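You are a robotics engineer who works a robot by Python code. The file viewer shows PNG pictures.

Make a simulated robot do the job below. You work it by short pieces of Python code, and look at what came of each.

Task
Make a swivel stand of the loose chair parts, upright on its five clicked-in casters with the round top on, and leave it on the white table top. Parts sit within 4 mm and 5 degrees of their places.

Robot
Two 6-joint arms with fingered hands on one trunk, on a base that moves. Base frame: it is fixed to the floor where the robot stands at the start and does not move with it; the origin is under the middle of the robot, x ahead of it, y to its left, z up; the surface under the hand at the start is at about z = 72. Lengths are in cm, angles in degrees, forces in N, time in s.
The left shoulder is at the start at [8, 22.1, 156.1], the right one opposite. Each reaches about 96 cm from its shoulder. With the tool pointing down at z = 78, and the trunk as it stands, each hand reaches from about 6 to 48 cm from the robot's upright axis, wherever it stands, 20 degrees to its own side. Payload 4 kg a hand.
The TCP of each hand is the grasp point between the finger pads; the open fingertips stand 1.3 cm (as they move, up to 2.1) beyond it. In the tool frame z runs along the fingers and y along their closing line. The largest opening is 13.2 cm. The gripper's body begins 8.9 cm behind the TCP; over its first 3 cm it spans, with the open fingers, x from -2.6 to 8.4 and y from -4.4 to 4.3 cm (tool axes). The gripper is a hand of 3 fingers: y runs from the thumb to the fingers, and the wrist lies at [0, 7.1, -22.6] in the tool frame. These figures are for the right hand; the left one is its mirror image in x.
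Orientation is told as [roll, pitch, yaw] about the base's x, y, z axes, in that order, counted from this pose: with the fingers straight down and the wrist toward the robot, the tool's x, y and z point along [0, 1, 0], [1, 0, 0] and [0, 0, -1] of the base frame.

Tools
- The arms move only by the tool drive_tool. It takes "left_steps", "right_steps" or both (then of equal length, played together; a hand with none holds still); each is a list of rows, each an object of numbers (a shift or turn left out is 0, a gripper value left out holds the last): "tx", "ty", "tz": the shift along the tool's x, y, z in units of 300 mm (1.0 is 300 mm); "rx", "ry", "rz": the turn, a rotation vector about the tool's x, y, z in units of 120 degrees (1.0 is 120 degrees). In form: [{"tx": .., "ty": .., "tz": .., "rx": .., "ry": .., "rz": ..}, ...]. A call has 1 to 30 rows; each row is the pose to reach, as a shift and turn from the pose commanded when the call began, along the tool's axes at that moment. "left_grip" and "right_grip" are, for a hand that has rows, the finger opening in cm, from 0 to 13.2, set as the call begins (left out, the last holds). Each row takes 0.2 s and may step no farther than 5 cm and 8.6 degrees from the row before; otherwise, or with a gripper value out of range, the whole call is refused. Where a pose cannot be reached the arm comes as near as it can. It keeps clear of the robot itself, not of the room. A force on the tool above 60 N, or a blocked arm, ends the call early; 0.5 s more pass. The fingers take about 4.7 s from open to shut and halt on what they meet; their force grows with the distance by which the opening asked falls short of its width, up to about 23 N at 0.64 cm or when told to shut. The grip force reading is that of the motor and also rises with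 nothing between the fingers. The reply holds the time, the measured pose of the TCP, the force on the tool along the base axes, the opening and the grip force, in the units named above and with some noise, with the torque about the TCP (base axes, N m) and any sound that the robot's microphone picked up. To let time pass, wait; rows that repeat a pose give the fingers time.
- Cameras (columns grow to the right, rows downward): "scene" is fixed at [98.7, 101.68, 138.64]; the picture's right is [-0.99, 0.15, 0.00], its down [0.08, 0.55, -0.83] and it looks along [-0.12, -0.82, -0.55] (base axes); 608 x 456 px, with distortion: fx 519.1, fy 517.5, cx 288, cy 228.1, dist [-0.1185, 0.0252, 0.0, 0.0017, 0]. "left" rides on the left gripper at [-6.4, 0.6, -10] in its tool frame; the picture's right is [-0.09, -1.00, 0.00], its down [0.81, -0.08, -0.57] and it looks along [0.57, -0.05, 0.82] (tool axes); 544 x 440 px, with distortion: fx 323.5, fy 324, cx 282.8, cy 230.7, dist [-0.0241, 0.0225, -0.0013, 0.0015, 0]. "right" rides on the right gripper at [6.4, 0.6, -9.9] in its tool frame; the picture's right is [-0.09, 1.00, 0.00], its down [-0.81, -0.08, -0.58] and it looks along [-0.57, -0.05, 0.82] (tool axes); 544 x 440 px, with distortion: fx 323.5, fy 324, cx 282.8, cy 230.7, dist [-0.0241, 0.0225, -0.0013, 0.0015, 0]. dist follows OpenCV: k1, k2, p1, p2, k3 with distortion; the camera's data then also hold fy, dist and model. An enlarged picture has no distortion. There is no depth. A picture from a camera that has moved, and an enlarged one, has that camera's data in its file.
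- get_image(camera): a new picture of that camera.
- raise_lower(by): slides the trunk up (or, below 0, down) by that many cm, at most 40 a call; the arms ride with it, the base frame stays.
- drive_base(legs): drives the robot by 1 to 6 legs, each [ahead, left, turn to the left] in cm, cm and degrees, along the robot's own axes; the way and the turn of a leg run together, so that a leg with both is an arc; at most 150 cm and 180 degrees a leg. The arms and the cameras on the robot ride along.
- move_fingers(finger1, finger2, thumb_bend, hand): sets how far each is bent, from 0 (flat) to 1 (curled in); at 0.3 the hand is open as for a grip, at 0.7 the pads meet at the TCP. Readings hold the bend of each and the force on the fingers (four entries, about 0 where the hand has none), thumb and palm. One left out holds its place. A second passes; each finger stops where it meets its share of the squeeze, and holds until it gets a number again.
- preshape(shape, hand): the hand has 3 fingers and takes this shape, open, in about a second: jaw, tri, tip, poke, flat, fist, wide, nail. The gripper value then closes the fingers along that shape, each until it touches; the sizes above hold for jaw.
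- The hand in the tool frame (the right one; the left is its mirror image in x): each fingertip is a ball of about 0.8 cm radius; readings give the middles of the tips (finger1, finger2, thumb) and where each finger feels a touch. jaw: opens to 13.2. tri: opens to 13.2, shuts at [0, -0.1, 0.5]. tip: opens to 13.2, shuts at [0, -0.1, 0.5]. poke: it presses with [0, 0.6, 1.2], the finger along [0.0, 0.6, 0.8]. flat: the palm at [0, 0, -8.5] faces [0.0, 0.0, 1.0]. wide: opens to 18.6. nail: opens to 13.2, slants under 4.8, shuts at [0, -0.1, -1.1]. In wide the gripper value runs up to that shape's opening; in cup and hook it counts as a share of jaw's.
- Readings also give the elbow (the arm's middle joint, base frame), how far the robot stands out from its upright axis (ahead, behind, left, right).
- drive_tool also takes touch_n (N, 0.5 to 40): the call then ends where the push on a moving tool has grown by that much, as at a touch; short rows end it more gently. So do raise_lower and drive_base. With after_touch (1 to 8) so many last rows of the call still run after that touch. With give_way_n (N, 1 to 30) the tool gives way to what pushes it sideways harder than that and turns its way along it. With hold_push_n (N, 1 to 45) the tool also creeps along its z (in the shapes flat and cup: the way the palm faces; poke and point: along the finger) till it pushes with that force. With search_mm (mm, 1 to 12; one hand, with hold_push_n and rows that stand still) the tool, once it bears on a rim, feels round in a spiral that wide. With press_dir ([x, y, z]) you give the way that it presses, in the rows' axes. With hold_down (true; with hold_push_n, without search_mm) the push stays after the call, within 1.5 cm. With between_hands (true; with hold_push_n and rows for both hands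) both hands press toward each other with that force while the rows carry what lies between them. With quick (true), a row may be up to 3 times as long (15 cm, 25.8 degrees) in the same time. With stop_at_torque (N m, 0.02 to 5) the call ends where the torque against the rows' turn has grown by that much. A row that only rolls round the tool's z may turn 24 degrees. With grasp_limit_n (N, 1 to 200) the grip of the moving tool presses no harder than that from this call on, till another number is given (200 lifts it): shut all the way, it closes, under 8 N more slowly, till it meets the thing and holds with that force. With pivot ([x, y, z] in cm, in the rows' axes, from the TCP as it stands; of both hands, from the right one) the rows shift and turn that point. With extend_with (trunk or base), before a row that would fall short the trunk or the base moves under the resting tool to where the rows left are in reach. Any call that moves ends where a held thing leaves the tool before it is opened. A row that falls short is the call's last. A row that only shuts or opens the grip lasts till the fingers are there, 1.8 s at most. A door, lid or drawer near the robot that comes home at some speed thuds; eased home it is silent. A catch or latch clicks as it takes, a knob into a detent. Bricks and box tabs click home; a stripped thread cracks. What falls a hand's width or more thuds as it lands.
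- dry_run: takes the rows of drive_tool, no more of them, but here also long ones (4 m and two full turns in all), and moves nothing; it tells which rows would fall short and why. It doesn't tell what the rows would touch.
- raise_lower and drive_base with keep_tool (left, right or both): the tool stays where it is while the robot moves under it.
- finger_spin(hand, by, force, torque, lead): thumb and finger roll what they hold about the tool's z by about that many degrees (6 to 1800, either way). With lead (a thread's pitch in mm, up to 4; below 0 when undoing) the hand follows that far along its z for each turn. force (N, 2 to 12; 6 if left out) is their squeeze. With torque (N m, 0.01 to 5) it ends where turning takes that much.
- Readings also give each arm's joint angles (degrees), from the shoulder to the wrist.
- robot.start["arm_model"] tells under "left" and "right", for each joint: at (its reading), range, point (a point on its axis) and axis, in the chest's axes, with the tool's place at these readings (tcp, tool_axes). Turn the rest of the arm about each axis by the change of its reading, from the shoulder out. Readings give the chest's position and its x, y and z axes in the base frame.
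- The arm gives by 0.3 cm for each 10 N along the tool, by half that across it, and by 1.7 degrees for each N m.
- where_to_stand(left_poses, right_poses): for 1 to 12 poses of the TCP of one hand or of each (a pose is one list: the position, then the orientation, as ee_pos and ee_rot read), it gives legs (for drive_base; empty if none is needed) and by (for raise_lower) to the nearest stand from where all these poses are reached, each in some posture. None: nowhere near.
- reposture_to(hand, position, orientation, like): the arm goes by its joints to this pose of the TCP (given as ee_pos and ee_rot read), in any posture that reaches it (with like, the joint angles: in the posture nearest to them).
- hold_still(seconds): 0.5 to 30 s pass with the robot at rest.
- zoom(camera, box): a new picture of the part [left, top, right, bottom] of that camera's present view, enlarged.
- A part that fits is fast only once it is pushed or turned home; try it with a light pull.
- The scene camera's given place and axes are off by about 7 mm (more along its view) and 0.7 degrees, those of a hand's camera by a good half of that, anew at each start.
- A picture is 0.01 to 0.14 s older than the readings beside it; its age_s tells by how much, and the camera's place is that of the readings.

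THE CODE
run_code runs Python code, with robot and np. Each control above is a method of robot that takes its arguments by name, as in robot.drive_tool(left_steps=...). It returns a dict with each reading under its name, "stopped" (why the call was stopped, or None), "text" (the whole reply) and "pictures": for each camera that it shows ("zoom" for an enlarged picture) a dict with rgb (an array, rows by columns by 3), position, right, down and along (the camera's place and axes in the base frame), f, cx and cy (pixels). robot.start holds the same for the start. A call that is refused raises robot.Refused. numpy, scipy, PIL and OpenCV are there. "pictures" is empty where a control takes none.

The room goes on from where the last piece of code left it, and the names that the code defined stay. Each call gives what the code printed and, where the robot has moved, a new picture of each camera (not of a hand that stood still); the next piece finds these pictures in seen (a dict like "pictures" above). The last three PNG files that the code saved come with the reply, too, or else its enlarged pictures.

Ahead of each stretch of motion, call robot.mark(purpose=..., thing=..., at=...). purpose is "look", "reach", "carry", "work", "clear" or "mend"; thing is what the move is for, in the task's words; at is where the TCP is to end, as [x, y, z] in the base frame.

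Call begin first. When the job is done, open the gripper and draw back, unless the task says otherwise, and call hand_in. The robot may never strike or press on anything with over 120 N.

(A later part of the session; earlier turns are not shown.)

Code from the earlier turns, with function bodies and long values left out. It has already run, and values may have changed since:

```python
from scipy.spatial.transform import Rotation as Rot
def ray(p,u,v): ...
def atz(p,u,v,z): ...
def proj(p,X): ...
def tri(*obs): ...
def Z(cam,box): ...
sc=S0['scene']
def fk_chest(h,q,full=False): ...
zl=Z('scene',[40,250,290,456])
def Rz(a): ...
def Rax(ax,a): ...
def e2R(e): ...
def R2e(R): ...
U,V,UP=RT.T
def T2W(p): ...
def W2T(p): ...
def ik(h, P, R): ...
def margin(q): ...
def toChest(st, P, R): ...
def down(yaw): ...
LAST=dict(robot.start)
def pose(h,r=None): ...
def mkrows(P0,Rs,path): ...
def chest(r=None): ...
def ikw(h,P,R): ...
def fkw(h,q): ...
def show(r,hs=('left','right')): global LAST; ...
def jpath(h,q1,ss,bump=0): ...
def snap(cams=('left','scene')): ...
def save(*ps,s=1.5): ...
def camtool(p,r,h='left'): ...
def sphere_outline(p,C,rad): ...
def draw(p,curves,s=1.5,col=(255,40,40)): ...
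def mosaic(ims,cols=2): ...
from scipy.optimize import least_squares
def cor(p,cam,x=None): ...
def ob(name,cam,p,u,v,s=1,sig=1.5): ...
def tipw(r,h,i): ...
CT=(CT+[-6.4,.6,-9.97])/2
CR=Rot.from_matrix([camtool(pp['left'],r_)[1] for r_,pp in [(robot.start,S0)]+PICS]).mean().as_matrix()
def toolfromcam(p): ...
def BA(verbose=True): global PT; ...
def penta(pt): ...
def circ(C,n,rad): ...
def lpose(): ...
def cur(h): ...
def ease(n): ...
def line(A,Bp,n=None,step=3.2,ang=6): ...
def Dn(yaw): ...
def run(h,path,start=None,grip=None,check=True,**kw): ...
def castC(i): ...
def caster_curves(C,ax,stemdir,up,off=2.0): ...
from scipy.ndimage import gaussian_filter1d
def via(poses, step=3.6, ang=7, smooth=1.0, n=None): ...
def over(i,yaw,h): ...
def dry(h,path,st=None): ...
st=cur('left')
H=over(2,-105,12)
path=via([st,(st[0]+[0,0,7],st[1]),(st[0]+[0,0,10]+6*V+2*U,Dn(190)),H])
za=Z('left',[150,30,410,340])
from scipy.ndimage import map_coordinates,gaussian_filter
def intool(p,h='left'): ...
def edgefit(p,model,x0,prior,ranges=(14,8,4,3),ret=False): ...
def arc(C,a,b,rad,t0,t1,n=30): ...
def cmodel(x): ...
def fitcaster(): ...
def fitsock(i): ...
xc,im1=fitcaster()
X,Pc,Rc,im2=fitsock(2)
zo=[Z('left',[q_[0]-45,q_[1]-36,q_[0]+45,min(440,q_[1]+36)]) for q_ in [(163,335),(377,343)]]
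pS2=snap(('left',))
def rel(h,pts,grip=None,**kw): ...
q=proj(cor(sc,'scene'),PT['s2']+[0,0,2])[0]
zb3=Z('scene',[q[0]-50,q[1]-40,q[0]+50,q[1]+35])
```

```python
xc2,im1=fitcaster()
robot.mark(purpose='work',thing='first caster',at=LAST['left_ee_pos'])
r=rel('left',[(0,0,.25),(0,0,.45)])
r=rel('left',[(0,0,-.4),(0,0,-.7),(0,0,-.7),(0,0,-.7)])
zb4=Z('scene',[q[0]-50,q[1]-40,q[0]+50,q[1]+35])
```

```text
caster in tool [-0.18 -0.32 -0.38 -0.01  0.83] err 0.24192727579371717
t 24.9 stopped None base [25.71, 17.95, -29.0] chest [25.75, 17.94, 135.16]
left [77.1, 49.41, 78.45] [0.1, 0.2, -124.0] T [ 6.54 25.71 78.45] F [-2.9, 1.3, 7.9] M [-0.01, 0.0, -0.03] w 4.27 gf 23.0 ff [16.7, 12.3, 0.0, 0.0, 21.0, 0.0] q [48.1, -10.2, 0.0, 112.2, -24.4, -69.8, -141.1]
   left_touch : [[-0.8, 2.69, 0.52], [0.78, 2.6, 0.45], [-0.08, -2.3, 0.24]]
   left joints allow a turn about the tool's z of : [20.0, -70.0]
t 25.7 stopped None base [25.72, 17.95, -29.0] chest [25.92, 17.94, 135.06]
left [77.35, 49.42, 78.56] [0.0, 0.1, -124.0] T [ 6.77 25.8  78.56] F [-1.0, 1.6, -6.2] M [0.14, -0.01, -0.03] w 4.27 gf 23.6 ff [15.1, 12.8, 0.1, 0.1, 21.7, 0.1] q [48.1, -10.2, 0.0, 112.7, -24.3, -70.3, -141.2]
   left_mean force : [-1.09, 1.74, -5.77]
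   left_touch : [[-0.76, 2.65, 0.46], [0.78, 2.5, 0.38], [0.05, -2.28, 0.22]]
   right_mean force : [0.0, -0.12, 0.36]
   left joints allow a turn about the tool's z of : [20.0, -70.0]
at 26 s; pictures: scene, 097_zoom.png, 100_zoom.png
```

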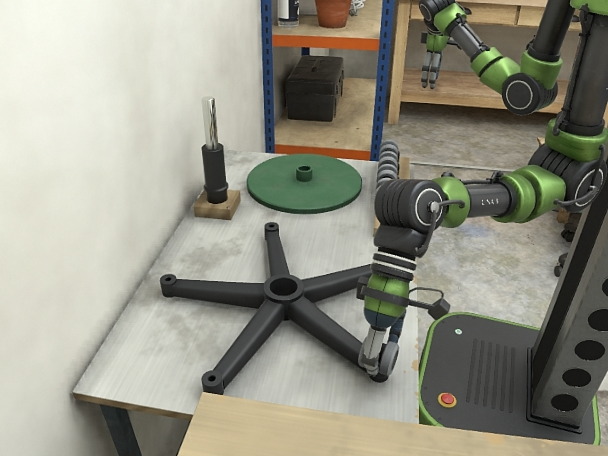

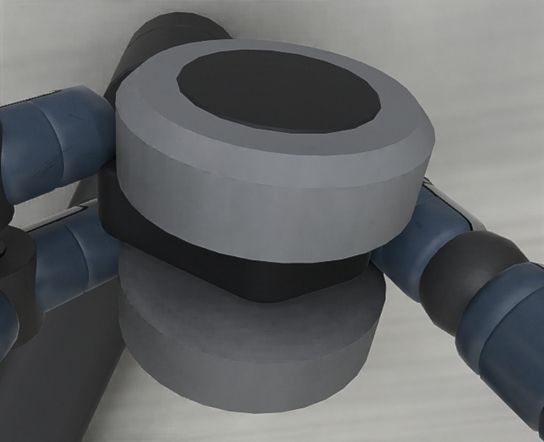

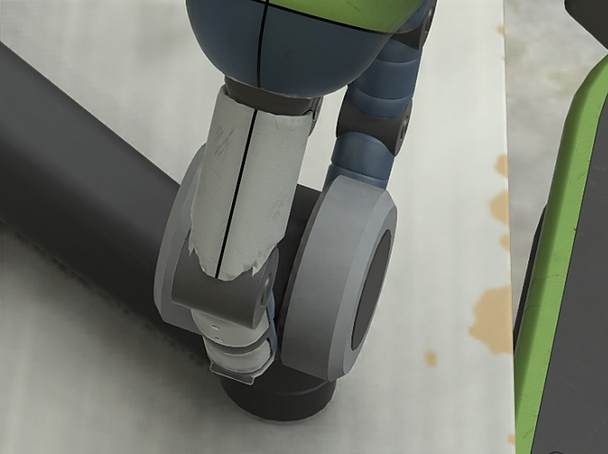

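```python
CG=np.array([-0.1,-0.25,-0.35])   # fitted caster centre in the tool at a good grasp
def fitcaster(x0=CG):
    p0=intool(robot.get_image(camera='left')['pictures']['left']);q=proj(p0,np.concatenate(cmodel(np.r_[x0,0,0])))
    lo=np.maximum(q.min(0)-22,0);hi=np.minimum(q.max(0)+22,[544,440]);p=intool(Z('left',[*lo,*hi]))
    best=None
    for dx,dy in [(0,0),(.3,0),(-.3,0),(0,.3),(0,-.3)]:
        x,e=edgefit(p,cmodel,np.r_[x0+[dx,dy,0],0,0],[.5,.5,.3,3,3],(20,12,6,3,3))
        if best is None or e<best[1]: best=(x,e)
        if e<.35: break
    x,e=best;print('caster in tool',x,'expected',x0,'err',e);return x,draw(p,cmodel(x),1)
def reach_caster(i,name):
    st=cur('left');G=castC(i)-0.15*U+[0,0,-0.1]
    robot.mark(purpose='reach',thing=name,at=G.tolist())
    up=(st[0]+[0,0,7],st[1]);mid=(G+[0,0,9]+7*V+2*U,Dn(188))
    path=[(st[0]-[0,0,.2],st[1])]*3+via([st,up,mid,(G+[0,0,5],Dn(180))],step=3.7)
    r=run('left',path,st,grip=7.0)
    Pc,Rc=cur('left');x,im=fitcaster(Rc.T@(castC(i)-Pc));print(R2e(Rc));save(im,s=1);return x
x=reach_caster(1,'second caster')
```

```text
t 30.5 stopped None base [25.71, 17.95, -29.0] chest [25.96, 17.74, 135.06]
left [60.73, -0.23, 82.69] [0.0, 0.3, 161.4] T [  7.22 -26.56  82.69] F [-0.1, -0.3, -0.5] M [0.0, 0.01, -0.02] w 6.99 gf 0.0 ff [0.0, 0.1, 0.0, 0.0, 0.0, 0.1] q [-42.4, -6.9, 0.0, 116.8, -31.4, -83.8, -130.8]
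   left joints allow a turn about the tool's z of : [30.0, -50.0]
caster in tool [-0.4  -0.02  5.03 -0.06  0.49] expected [-0.29  0.11  5.05] err 0.3124251401930818
[ -0.06   0.29 161.41]
at 31 s; pictures: scene, left, a.png
```

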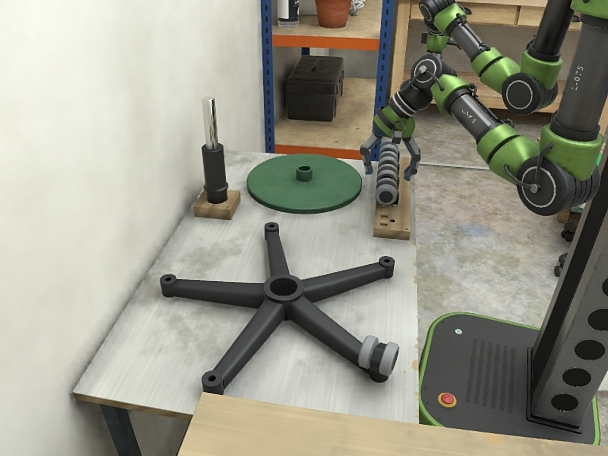

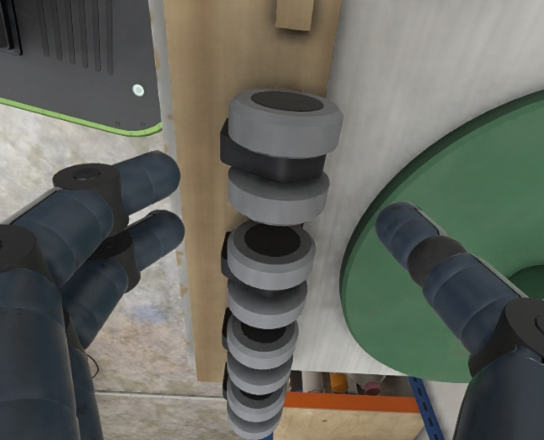

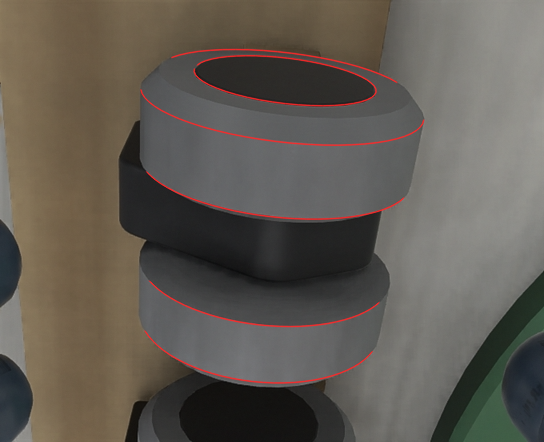

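```python
zh0=Z('scene',[372,203,416,236])
def grasp_caster(x):
    d=x[:3]-np.array([-.07,-.2,-.2]);assert np.abs(d[:2]).max()<1 and 4.4<d[2]<5.8,d
    rel('left',[d*[.6,.6,.25],d*[1,1,.6],d*[1,1,.88],d])
    rel('left',[(0,0,0)],grip=0);print(LAST['left_fingertips'])
    x,im=fitcaster();assert 4<LAST['left_gripper_width']<4.8 and np.abs(x[3:]).max()<3
def carry_caster(i,yaw,name,h=12):
    st=cur('left');H=over(i,yaw,h)
    robot.mark(purpose='carry',thing=name,at=over(i,yaw,3.15)[0].tolist())
    d=H[0]-st[0];d[2]=0;d/=np.linalg.norm(d)
    run('left',via([st,(st[0]+[0,0,7],st[1]),(st[0]+[0,0,10]+3*V+3*d,Dn(188)),H]),st)
def look_socket(i):
    xc,im1=fitcaster();X,Pc,Rc,im2=fitsock(i)
    tip=xc[:3]+[.08,0,.15]+Rot.from_rotvec(np.radians([0,xc[3],xc[4]])).apply([0,2.15,5.4])
    d=Rc.T@(X-Pc)-tip;print('shift to mouth',d,'tilt',R2e(Rc));return d,[im1,im2]
grasp_caster(x);carry_caster(1,-140,'second caster');d,ims=look_socket(1)
hc=castC(0)-2.0*U;hc[2]=74.35
save(mosaic(ims+[draw(cor(zh0,'scene'),[circ(hc,UP,.75)],1)]),s=1)
```

```text
t 31.9 stopped None base [25.71, 17.95, -29.0] chest [25.96, 17.74, 135.06]
left [60.61, 0.47, 77.61] [0.0, 0.3, 161.4] T [  6.88 -25.93  77.61] F [-0.1, 0.8, 0.2] M [-0.03, -0.04, -0.01] w 6.99 gf 0.1 ff [0.0, 0.1, 0.0, 0.0, 0.0, 0.0] q [-42.3, -9.0, 0.0, 109.9, -32.1, -76.2, -126.2]
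   left joints allow a turn about the tool's z of : [30.0, -60.0]
t 33.7 stopped None base [25.71, 17.95, -29.0] chest [25.96, 17.74, 135.06]
left [60.6, 0.47, 77.59] [0.0, 0.2, 161.5] T [  6.87 -25.94  77.59] F [0.6, 0.3, 0.0] M [-0.01, 0.02, -0.01] w 4.41 gf 22.8 ff [10.4, 13.4, 0.0, 0.0, 21.8, 0.0] q [-42.3, -9.0, 0.0, 109.8, -32.1, -76.1, -126.1]
   left_mean force : [-0.28, 0.11, 0.08]
   left_touch : [[-0.99, 2.46, 0.37], [0.86, 2.76, 0.44], [-0.03, -2.38, 0.21]]
   right_mean force : [-0.21, -0.01, 0.02]
   left joints allow a turn about the tool's z of : [30.0, -60.0]
[[-1.2, 2.77, 0.51], [1.18, 3.22, 0.51], [0.03, -2.82, 0.25]]
caster in tool [ 0.08 -0.27 -0.36 -1.3  -0.17] expected [-0.1  -0.25 -0.35] err 0.2458198173319714
t 38.7 stopped None base [25.71, 17.95, -29.0] chest [26.21, 18.02, 135.13]
left [104.6, 48.33, 87.39] [-0.1, -0.3, -159.3] T [32.89 33.64 87.39] F [-0.4, 0.4, -0.1] M [0.0, -0.02, -0.04] w 4.15 gf 22.6 ff [16.8, 16.7, 0.1, 0.0, 19.1, 0.0] q [42.1, 29.6, 0.0, 76.3, -5.5, -66.5, -171.8]
   left_touch : [[-0.82, 2.35, 0.4], [0.77, 2.73, 0.41], [-0.05, -2.06, 0.16]]
   left joints allow a turn about the tool's z of : [0.0, -120.0]
caster in tool [ 0.1  -0.27 -0.5   1.47  0.82] expected [-0.1  -0.25 -0.35] err 0.5609058119884825
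socket [102.68  47.61  75.35] vs [102.77  47.78  75.35] err 0.7304766411012233 tool [ 0.01  1.97 11.9 ]
shift to mouth [-0.28  0.09  6.86] tilt [  -0.27   -0.24 -159.43]
tile 608 454
at 39 s; pictures: scene, left, a.png
```

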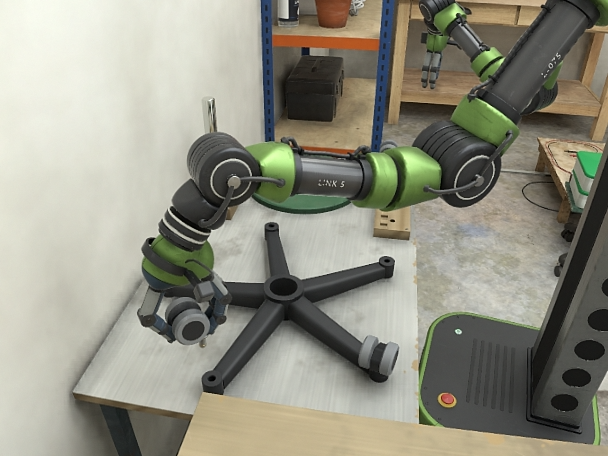

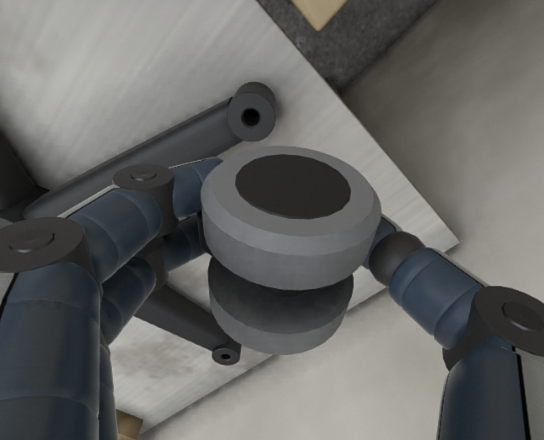

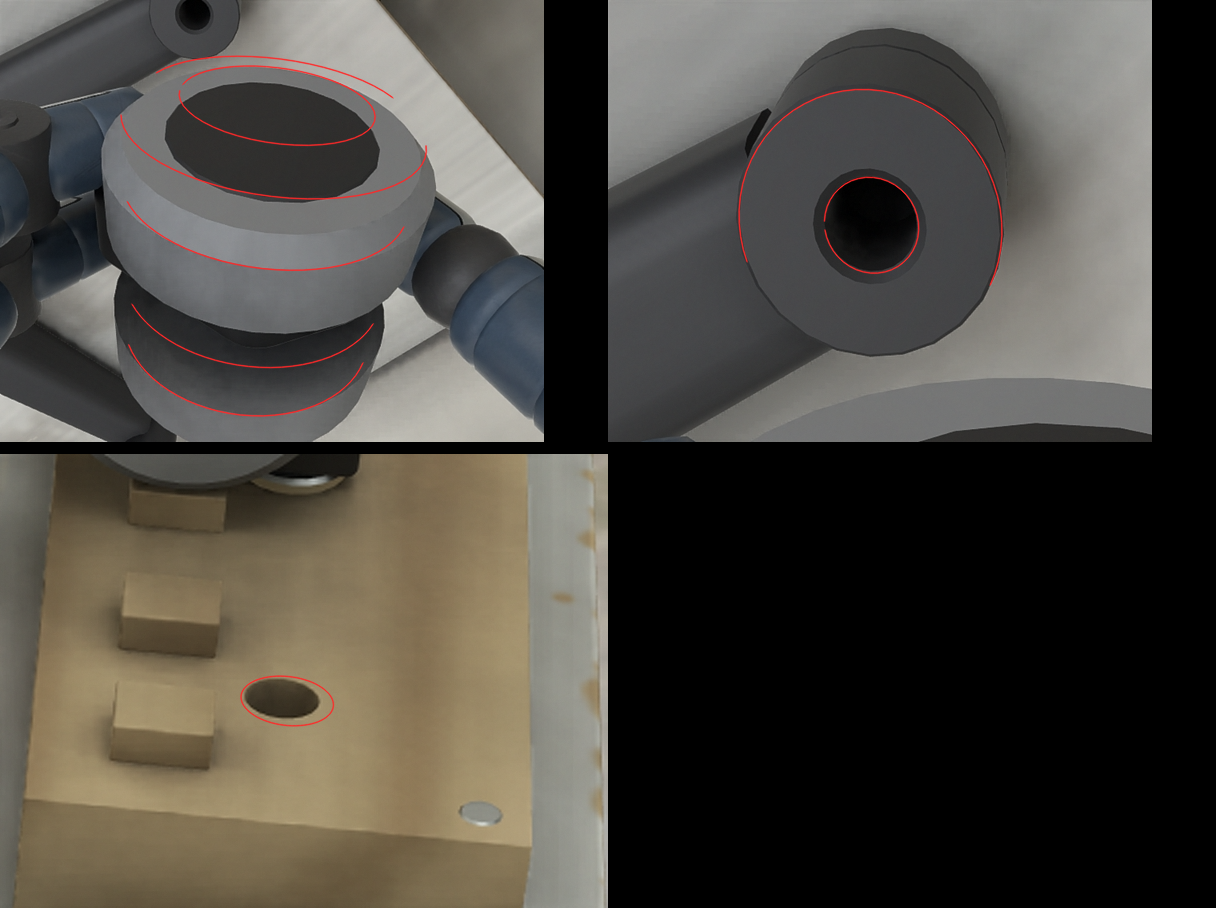

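```python
def fitcaster_wide(x0=CG):
    p=intool(Z('left',[165,100,425,375]));res=[]
    for ry in (-20,-10,0,10,20):
        for rz in (-5,0,5):
            x,e=edgefit(p,cmodel,np.r_[x0+[-ry*.02,0,0],ry,rz],[1,1,1,30,30],(30,20,12,6,3,3));res.append((e,x))
    res.sort(key=lambda t:t[0]);print(res[:3]);x=res[0][1];return x,draw(p,cmodel(x),1)
xc,im1=fitcaster_wide()
zq=Z('scene',[135,285,245,395]);print(LAST['left_fingertips'])
save(im1,zq,s=1.5)
```

```text
[(np.float64(0.2466781671641235), array([ 0.15, -0.21, -1.3 , -5.47,  0.08])), (np.float64(0.25059353080568114), array([ 0.15, -0.21, -1.3 , -5.47,  0.08])), (np.float64(0.2506706990678399), array([ 0.15, -0.21, -1.3 , -5.47,  0.07]))]
[[-1.18, 2.33, 0.46], [1.21, 3.03, 0.59], [-0.01, -2.68, 0.23]]
at 39 s; pictures: a.png, b.png
```

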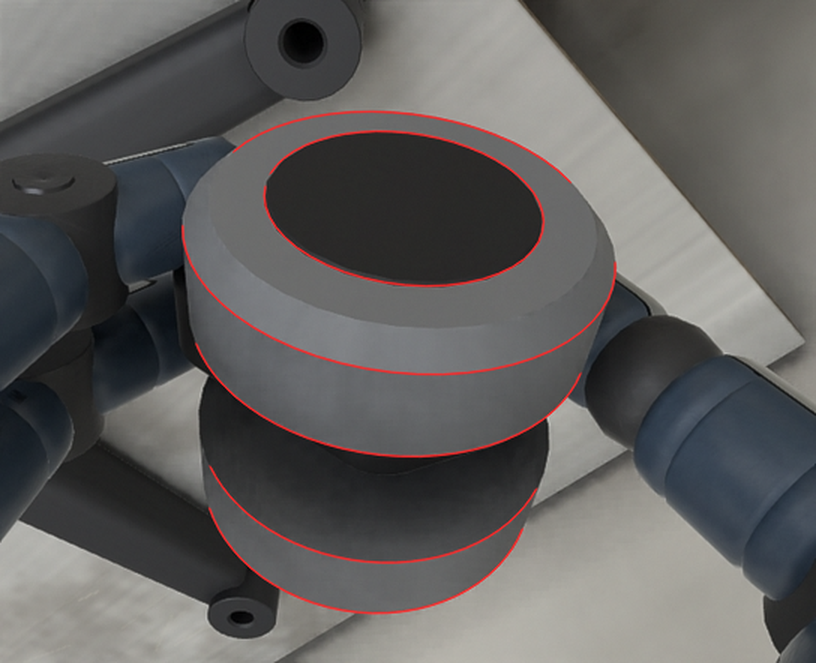

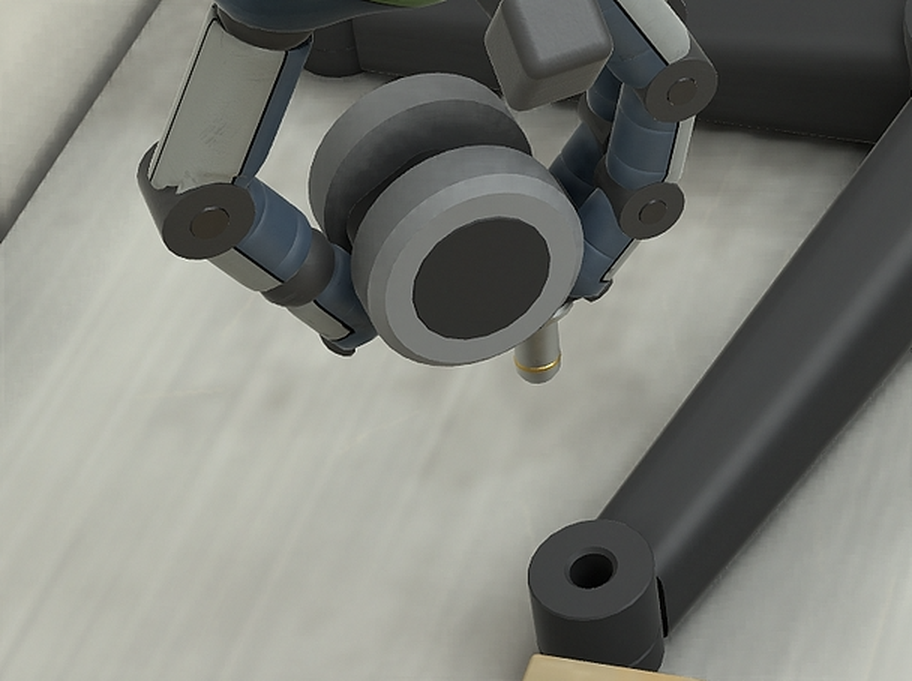

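```python
Pc,Rc=toolfromcam(robot.get_image(camera='left')['pictures']['left']);pq=cor(zq,'scene')
Rk=Rot.from_rotvec(np.radians([0,xc[3],xc[4]])).as_matrix()
capw=Pc+Rc@(xc[:3]+Rk@[-2.53,0,0]);o_=np.array([482,277])/1.5-proj(pq,capw)[0];print('cap offset px',o_,'socket offset',np.array([592,568])/1.5-proj(pq,[102.68,47.61,75.35])[0], 'px/cm',pq['f']/np.linalg.norm(capw-pq['position']))
for off in (1.9,2.0,2.1):
    f=lambda y:proj(pq,Pc+Rc@(xc[:3]+Rk@Rax([1,0,0],y[0])@[0,off,y[1]]))[0]+o_-np.array([538,358])/1.5
    s=least_squares(f,[0,4.8]);print(off,s.x,xc[:3]+Rk@Rax([1,0,0],s.x[0])@[0,off,s.x[1]])
Rk2=Rk@Rax([1,0,0],s.x[0]-1.2);Rw=Rc@Rk2;pq2=dict(pq);pq2['cx']+=o_[0];pq2['cy']+=o_[1]
cu=caster_curves(Pc+Rc@xc[:3],-Rw[:,0],Rw[:,1],-Rw[:,2])
zq2=Z('scene',[182,322,226,355]);pq3=cor(zq2,'scene');pq3['cx']+=o_[0]*pq3['f']/pq['f'];pq3['cy']+=o_[1]*pq3['f']/pq['f']
save(draw(pq2,cu),draw(pq3,cu),zq2['rgb'],s=1)
```

```text
cap offset px [-5.03  4.47] socket offset [-4.42  3.48] px/cm 29.068921541610198
1.9 [4.32 4.85] [-0.32  1.32  3.65]
2.0 [5.51 4.8 ] [-0.32  1.32  3.65]
2.1 [6.71 4.76] [-0.32  1.32  3.65]
at 39 s; pictures: a.png, b.png, c.png
```

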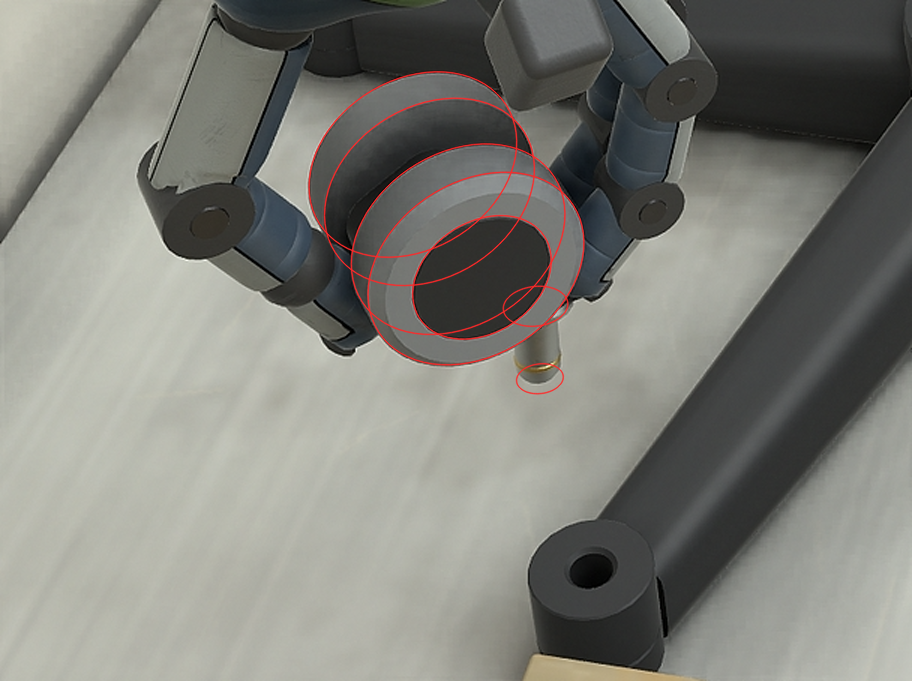

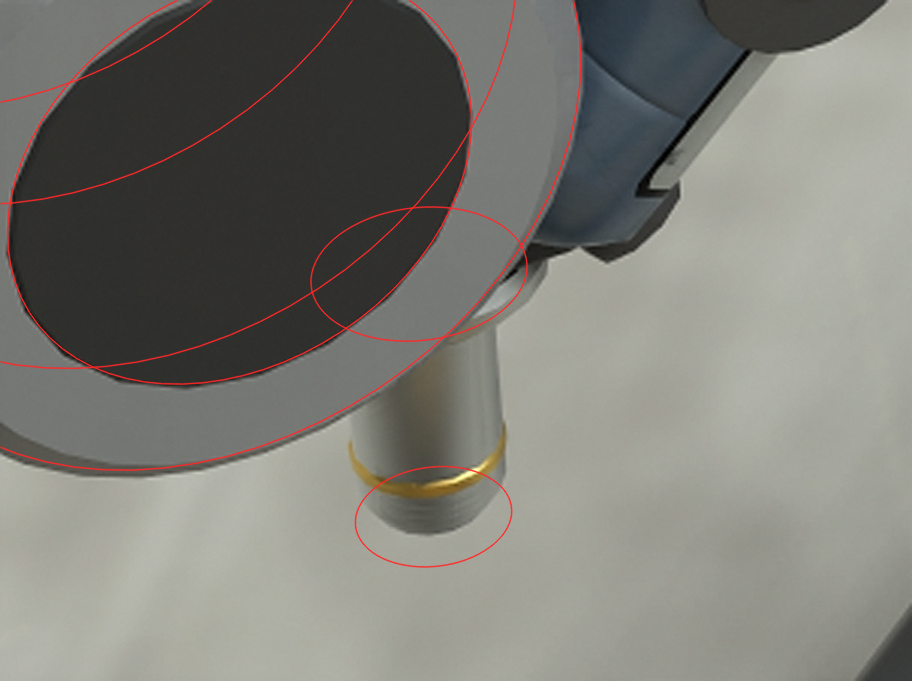

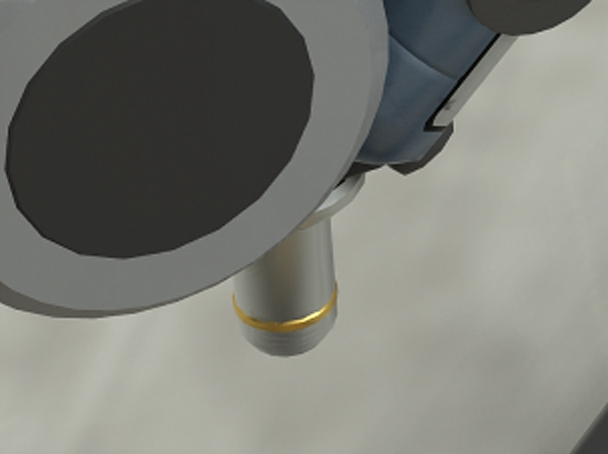

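```python
def to_mouth(xc,rx,X,dyaw=0,gap=.7):
    Pc,Rc=toolfromcam(robot.get_image(camera='left')['pictures']['left'])
    Rk=Rot.from_rotvec(np.radians([0,xc[3],xc[4]])).as_matrix()@Rax([1,0,0],rx)
    tip=xc[:3]+[.08,0,.15]+Rk@[0,2.05,5.3];a=Rc@Rk[:,2];w=np.cross(a,-UP)
    Rn=Rz(dyaw)@Rot.from_rotvec(w).as_matrix()@Rc;Pn=X+[0,0,gap]-Rn@tip
    run('left',line((Pc,Rc),(Pn,Rn),n=5),(Pc,Rc));print('aim',W2T(Pn),R2e(Rn))
    q=proj(cor(sc,'scene'),X+[0,0,1.5])[0];zz=Z('scene',[q[0]-32,q[1]-28,q[0]+32,q[1]+20]);return Rk[:,2],zz
X=np.array([102.68,47.61,75.35])
axd,zz=to_mouth(xc,5.5,X,dyaw=5)
xc,im1=fitcaster_wide()
save(draw(cor(zz,'scene'),[np.array([PT['s1'],PT['s1']+[0,0,3]]),circ(PT['s1'],UP,.68),circ(PT['s1']+[0,0,1.2],UP,.56)]),s=1)
```

```text
t 40.9 stopped None base [25.71, 17.95, -29.0] chest [26.2, 18.03, 135.13]
left [104.17, 48.48, 80.26] [5.6, -5.6, -154.4] T [32.43 33.64 80.26] F [-0.4, -0.8, -0.6] M [0.0, -0.01, -0.02] w 4.15 gf 23.2 ff [16.9, 16.7, 0.0, 0.1, 19.1, 0.0] q [44.4, 31.2, 0.0, 62.8, -1.9, -59.1, -166.8]
   left_touch : [[-0.82, 2.39, 0.41], [0.8, 2.76, 0.32], [0.02, -2.09, 0.22]]
   left joints allow a turn about the tool's z of : [0.0, -80.0]
aim [32.47 33.63 80.21] [   5.45   -5.49 -154.72]
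[(np.float64(0.24260996843844793), array([ 0.15, -0.21, -1.3 , -5.5 ,  0.06])), (np.float64(0.24261069530423268), array([ 0.15, -0.21, -1.3 , -5.5 ,  0.06])), (np.float64(0.24261925781643284), array([ 0.15, -0.21, -1.3 , -5.5 ,  0.06]))]
at 41 s; pictures: scene, left, a.png
```

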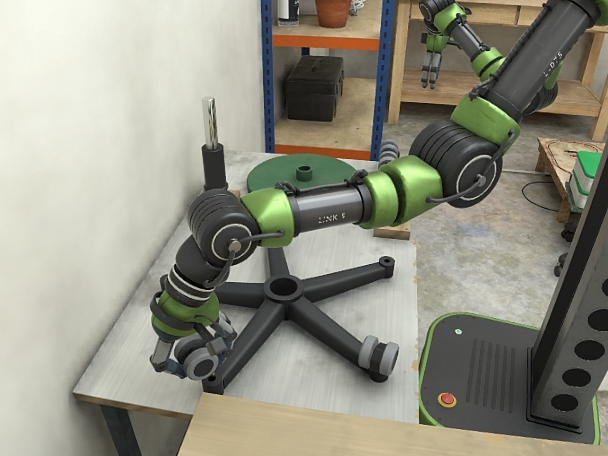

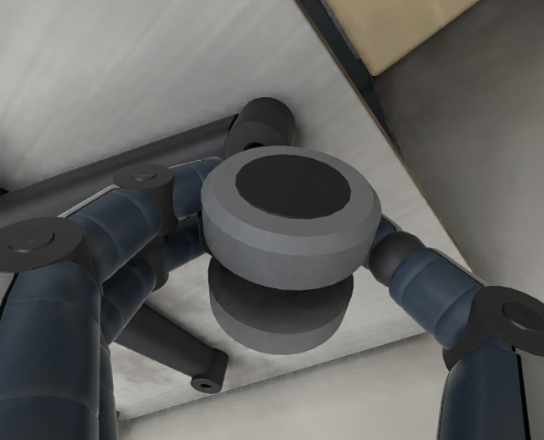

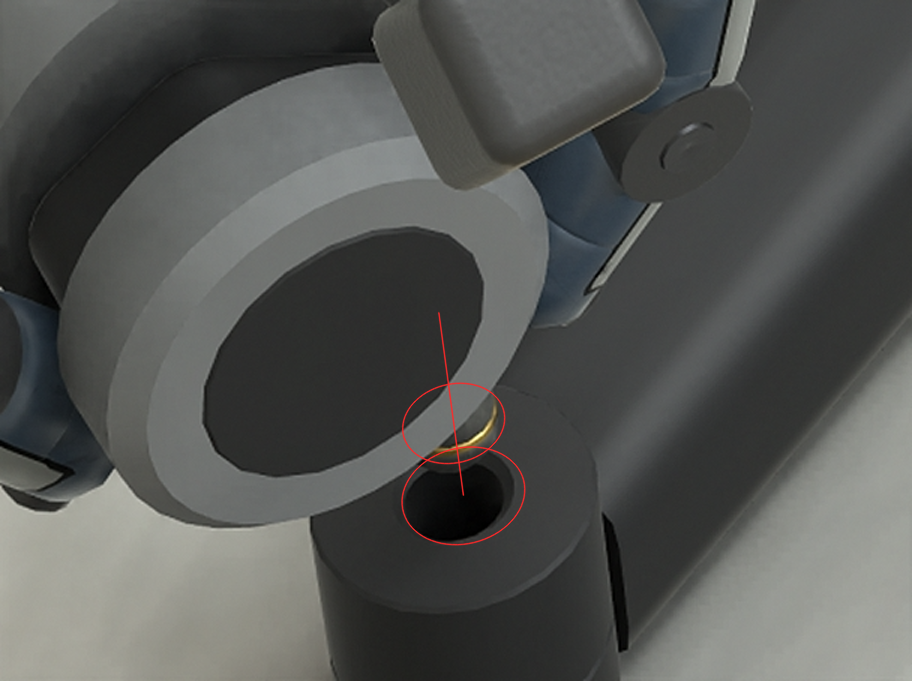

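```python
def press_caster(axd,name,depth=3.25):
    robot.mark(purpose='work',thing=name,at=(np.array(LAST['left_ee_pos'])-[0,0,2.75]).tolist())
    z0=LAST['left_ee_pos'][2]
    r=rel('left',[axd*depth*i/9 for i in range(1,10)],touch_n=12)
    print('went',z0-r['left_ee_pos'][2])
    if 'snap' in str(r.get('heard')) :
        b=max(r['left_force'][2],-1)*.04+.28
        r=rel('left',[-axd*b*.6,-axd*b,-axd*b,-axd*b])
        return r['left_mean force'][2]<-3
    return False
ok=press_caster(axd,'second caster');print(ok)
```

```text
t 43.2 stopped None base [25.71, 17.94, -29.0] chest [26.02, 17.87, 135.03]
left [104.19, 48.43, 77.37] [5.6, -5.3, -154.4] T [32.47 33.6  77.37] F [-2.3, -2.2, 6.7] M [0.03, -0.04, -0.01] w 4.17 gf 22.9 ff [18.1, 18.7, 0.0, 0.0, 18.5, 0.1] q [44.4, 31.9, 0.0, 56.6, -2.0, -53.5, -166.6]
   left_touch : [[-0.77, 2.1, 0.52], [0.75, 2.69, 0.46], [0.1, -2.19, 0.18]]
   left joints allow a turn about the tool's z of : [0.0, -70.0]
   heard : snap
went 2.8900000000000006
t 44.0 stopped None base [25.72, 17.95, -29.0] chest [26.11, 17.98, 135.07]
left [104.16, 48.43, 77.42] [5.6, -5.3, -154.4] T [32.44 33.59 77.42] F [0.6, -1.2, -3.2] M [0.1, -0.16, 0.02] w 4.17 gf 23.2 ff [17.3, 17.5, 0.1, 0.1, 20.3, 0.0] q [44.4, 31.3, 0.0, 57.9, -2.1, -54.1, -166.6]
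   left_mean force : [0.41, -1.33, -1.99]
   left_touch : [[-0.8, 2.16, 0.34], [0.82, 2.72, 0.37], [0.08, -2.09, 0.13]]
   right_mean force : [0.23, -0.12, 0.43]
   left joints allow a turn about the tool's z of : [0.0, -70.0]
False
at 44 s; pictures: scene, left
```

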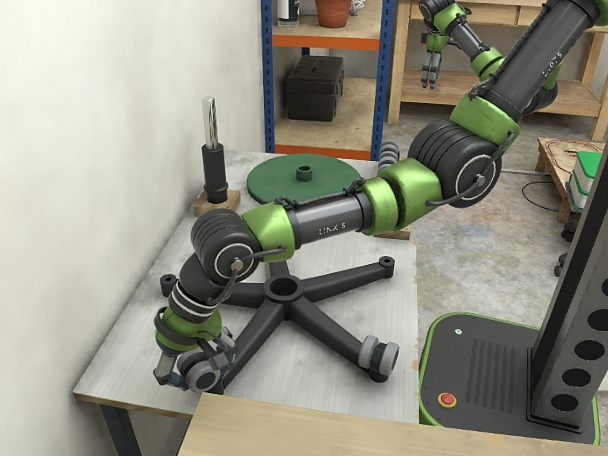

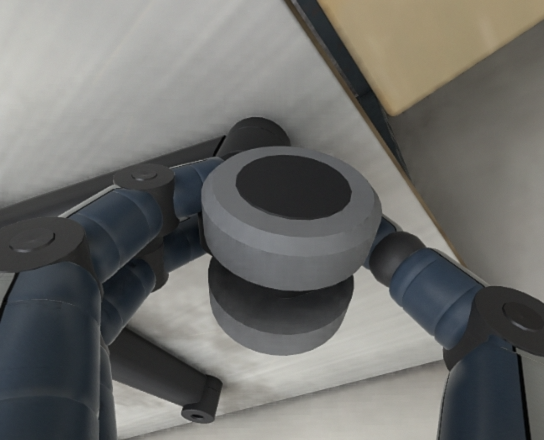

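```python
r=rel('left',[-axd*.22]*3)
assert r['left_mean force'][2]<-3.5
x=reach_caster(2,'third caster')
```

```text
t 44.7 stopped None base [25.71, 17.95, -29.0] chest [26.12, 18.0, 135.07]
left [104.04, 48.43, 77.57] [5.5, -5.3, -154.3] T [32.33 33.55 77.57] F [-0.3, -1.5, -6.2] M [0.11, -0.18, 0.0] w 4.17 gf 23.4 ff [18.2, 17.9, 0.0, 0.1, 19.7, 0.1] q [44.4, 31.3, 0.0, 58.0, -2.1, -54.2, -166.6]
   left_mean force : [0.02, -0.63, -5.84]
   left_touch : [[-0.76, 2.22, 0.39], [0.8, 2.74, 0.41], [0.0, -2.06, 0.13]]
   right_mean force : [-0.01, 0.23, 0.0]
   left joints allow a turn about the tool's z of : [0.0, -70.0]
t 51.3 stopped None base [25.71, 17.95, -29.0] chest [25.83, 17.84, 135.0]
left [58.06, -6.65, 83.08] [0.1, 0.0, 161.1] T [  6.78 -33.5   83.08] F [0.5, -0.3, 0.1] M [0.02, 0.01, -0.02] w 6.92 gf 0.1 ff [0.0, 0.0, 0.1, 0.1, 0.0, 0.0] q [-49.0, 1.7, 0.0, 108.2, -33.5, -87.1, -125.8]
   left joints allow a turn about the tool's z of : [40.0, -40.0]
caster in tool [-0.16 -0.44  5.33 -0.22  0.14] expected [ 0.05 -0.26  5.44] err 0.3378956406917254
[  0.13   0.01 161.02]
at 51 s; pictures: scene, left, a.png
```

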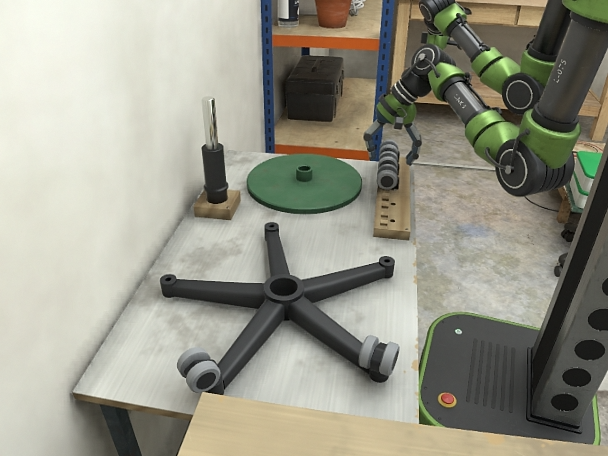

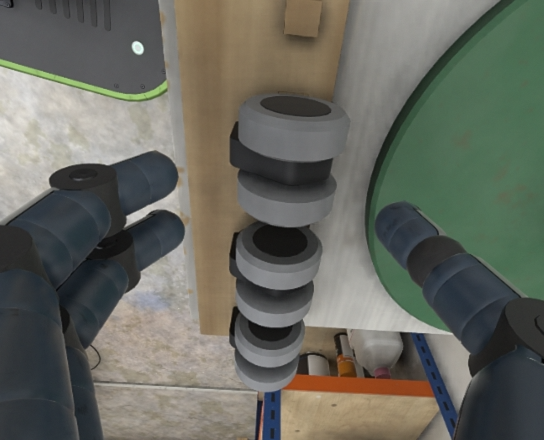

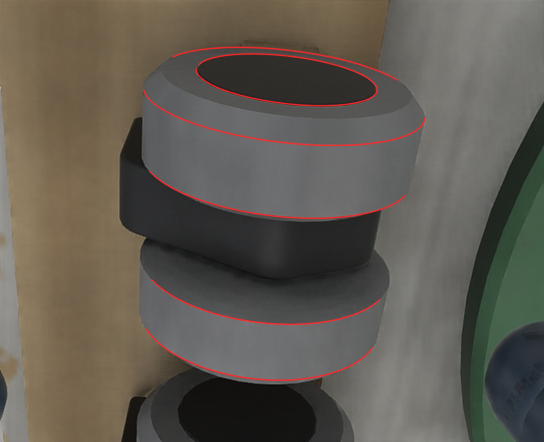

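```python
def grasp_caster(x):
    d=(x[:3]-np.array([-.07,-.2,.03]))*[.75,.85,1];assert np.abs(d[:2]).max()<1 and 4.3<d[2]<5.8,d
    rel('left',[d*[.6,.6,.25],d*[1,1,.6],d*[1,1,.88],d])
    x,im=fitcaster(np.array([-.07,-.2,-.1]));e=x[0]+.07
    rel('left',[(0,0,0)] if abs(e)<.12 else [(e*.8,0,0)]*7,grip=0,grasp_limit_n=16);print(LAST['left_fingertips'])
    x,im=fitcaster(x[:3]);assert 4<LAST['left_gripper_width']<4.9 and np.abs(x[3:]).max()<3
def look_socket(i):
    xc,im1=fitcaster_wide();X,Pc,Rc,im2=fitsock(i);return xc,X,[im1,im2]
grasp_caster(x);carry_caster(3,-108,'third caster');xc,X,ims=look_socket(3)
q=proj(cor(sc,'scene'),PT['s3']+[0,0,7])[0];zq=Z('scene',[q[0]-50,q[1]-40,q[0]+50,q[1]+35])
save(mosaic(ims+[zq]),s=1)
```

```text
t 52.4 stopped None base [25.71, 17.95, -29.0] chest [25.82, 17.85, 135.0]
left [58.33, -6.77, 77.79] [0.0, 0.0, 161.1] T [  7.08 -33.52  77.79] F [0.2, 0.1, 0.3] M [-0.02, 0.01, -0.01] w 6.92 gf 0.1 ff [0.0, 0.0, 0.1, 0.1, 0.0, 0.1] q [-48.7, 0.6, 0.0, 100.4, -33.9, -79.6, -121.2]
   left joints allow a turn about the tool's z of : [40.0, -60.0]
caster in tool [-0.09 -0.18 -0.02 -0.05  0.17] expected [-0.07 -0.2  -0.1 ] err 0.24545534526619148
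t 54.1 stopped None base [25.71, 17.95, -29.0] chest [25.82, 17.85, 135.0]
left [58.31, -6.76, 77.76] [0.1, -0.1, 161.1] T [  7.06 -33.52  77.76] F [-0.4, 0.5, -0.5] M [-0.01, 0.02, -0.03] w 4.47 gf 16.9 ff [6.9, 8.0, 0.0, 0.1, 14.7, 0.0] q [-48.6, 0.6, 0.0, 100.4, -33.9, -79.6, -121.2]
   left_mean force : [-0.24, 0.01, 0.26]
   left_touch : [[-0.68, 2.83, 0.64], [0.65, 2.82, 0.55], [-0.01, -2.31, 0.31]]
   right_mean force : [-0.04, -0.08, -0.07]
   left joints allow a turn about the tool's z of : [40.0, -60.0]
[[-1.22, 3.16, 0.49], [1.2, 3.05, 0.51], [-0.02, -2.94, 0.29]]
caster in tool [-0.09 -0.22 -0.08 -0.17  0.08] expected [-0.09 -0.18 -0.02] err 0.2437469226357642
t 58.1 stopped None base [25.71, 17.95, -29.0] chest [25.92, 17.83, 135.08]
left [89.68, 8.46, 87.42] [0.2, 0.2, -127.1] T [31.76 -8.91 87.42] F [-0.7, 0.1, -0.5] M [-0.01, -0.01, -0.03] w 4.41 gf 16.1 ff [6.9, 7.5, 0.0, 0.0, 15.0, 0.0] q [-6.9, 22.8, 0.0, 87.1, -41.7, -104.2, -103.7]
   left_touch : [[-0.7, 2.83, 0.57], [0.7, 2.75, 0.55], [0.04, -2.25, 0.29]]
   left joints allow a turn about the tool's z of : [70.0, -20.0]
[(np.float64(0.23256152995943696), array([-0.09, -0.24, -0.07,  0.24,  0.06])), (np.float64(0.23346225939735632), array([-0.09, -0.24, -0.07,  0.23,  0.06])), (np.float64(0.23752455686727708), array([-0.09, -0.24, -0.07,  0.24,  0.05]))]
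socket [88.63  7.17 75.35] vs [88.74  7.19 75.35] err 0.8457223801260049 tool [-0.06  1.73 11.89]
tile 608 454
at 58 s; pictures: scene, left, a.png
```

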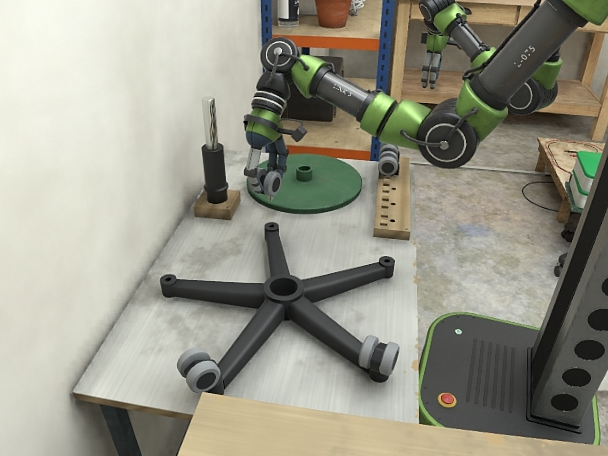

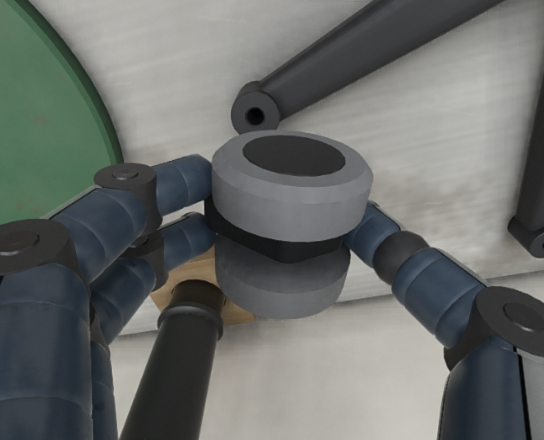

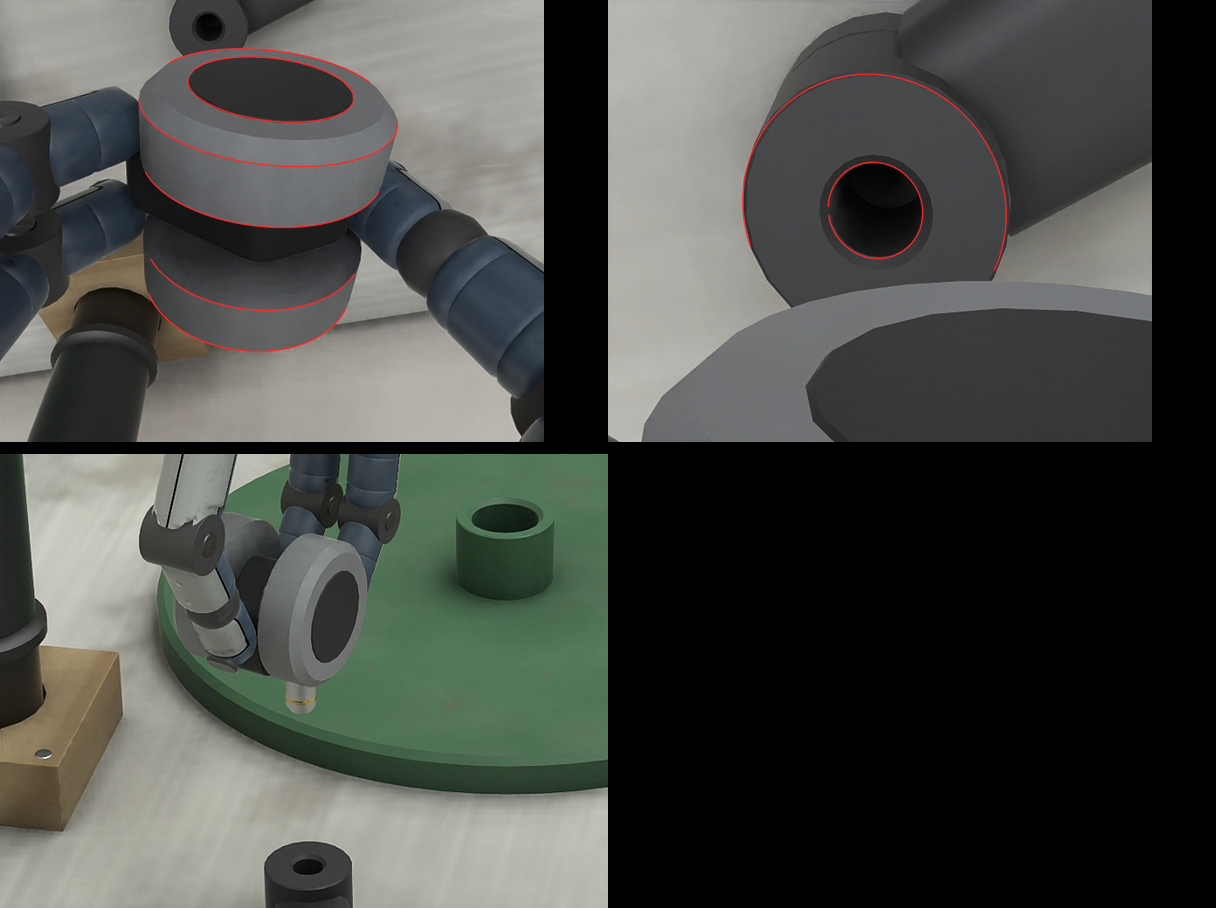

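```python
zcolL=Z('left',[110,240,290,440]);zlegL=Z('left',[220,0,544,270])
def press_caster(axd,name,depth=3.3):
    robot.mark(purpose='work',thing=name,at=(np.array(LAST['left_ee_pos'])-[0,0,2.75]).tolist())
    z0=LAST['left_ee_pos'][2]
    r=rel('left',[axd*depth*i/9 for i in range(1,10)],touch_n=12)
    print('went',z0-r['left_ee_pos'][2])
    if 'snap' in str(r.get('heard')) :
        b=max(r['left_force'][2],-1)*.045+.38
        r=rel('left',[-axd*b*.6,-axd*b,-axd*b,-axd*b])
        return r['left_mean force'][2]<-3
    return False
axd,zz=to_mouth(xc,0,X)
ok=press_caster(axd,'third caster');print(ok);save(zz,s=1)
```

```text
t 59.6 stopped None base [25.71, 17.95, -29.0] chest [25.92, 17.84, 135.08]
left [89.85, 8.52, 81.42] [-0.4, 0.0, -127.2] T [31.9  -8.8  81.42] F [0.8, -0.9, -1.6] M [0.01, 0.01, 0.01] w 4.41 gf 16.4 ff [6.9, 7.5, 0.0, 0.0, 15.1, 0.1] q [-6.7, 22.0, 0.0, 78.5, -40.3, -97.4, -97.9]
   left_touch : [[-0.69, 2.79, 0.62], [0.72, 2.81, 0.61], [-0.03, -2.35, 0.32]]
   left joints allow a turn about the tool's z of : [70.0, -30.0]
aim [31.77 -8.77 81.43] [  -0.24    0.   -127.29]
t 62.5 stopped stopped in row 9 (left hand): the force on the tool changed by as much as was asked; the commanded pose now lies on the row's line, as far along as the tool got base [25.71, 17.95, -29.0] chest [25.92, 17.9, 135.06]
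left [89.67, 8.56, 78.64] [-0.4, -0.1, -127.2] T [31.72 -8.82 78.64] F [-3.2, 0.9, 3.4] M [-0.06, 0.05, -0.02] w 4.47 gf 16.5 ff [9.9, 9.6, 0.0, 0.2, 15.9, 0.1] q [-6.7, 21.7, 0.0, 74.2, -39.9, -93.9, -95.0]
   left_touch : [[-0.75, 2.66, 0.5], [0.67, 2.79, 0.58], [-0.03, -2.33, 0.3]]
   left joints allow a turn about the tool's z of : [70.0, -40.0]
   heard : snap
   stopped in row 9 (left hand) : the force on the tool changed by as much as was asked; the commanded pose now lies on the row's line, as far along as the tool got
went 2.780000000000001
t 63.3 stopped None base [25.72, 17.94, -29.0] chest [26.05, 17.82, 135.01]
left [89.81, 8.49, 78.87] [-0.4, 0.0, -127.2] T [31.88 -8.84 78.87] F [-0.1, -1.1, -5.5] M [-0.03, 0.02, -0.01] w 4.39 gf 16.2 ff [7.3, 8.8, 0.0, 0.0, 14.8, 0.0] q [-6.7, 21.6, 0.0, 75.0, -40.0, -94.4, -95.3]
   left_mean force : [-0.44, -0.47, -7.08]
   left_touch : [[-0.7, 2.73, 0.61], [0.84, 2.7, 0.55], [0.0, -2.32, 0.35]]
   right_mean force : [0.01, -0.15, -0.24]
   left joints allow a turn about the tool's z of : [70.0, -40.0]
True
at 63 s; pictures: scene, left, a.png
```

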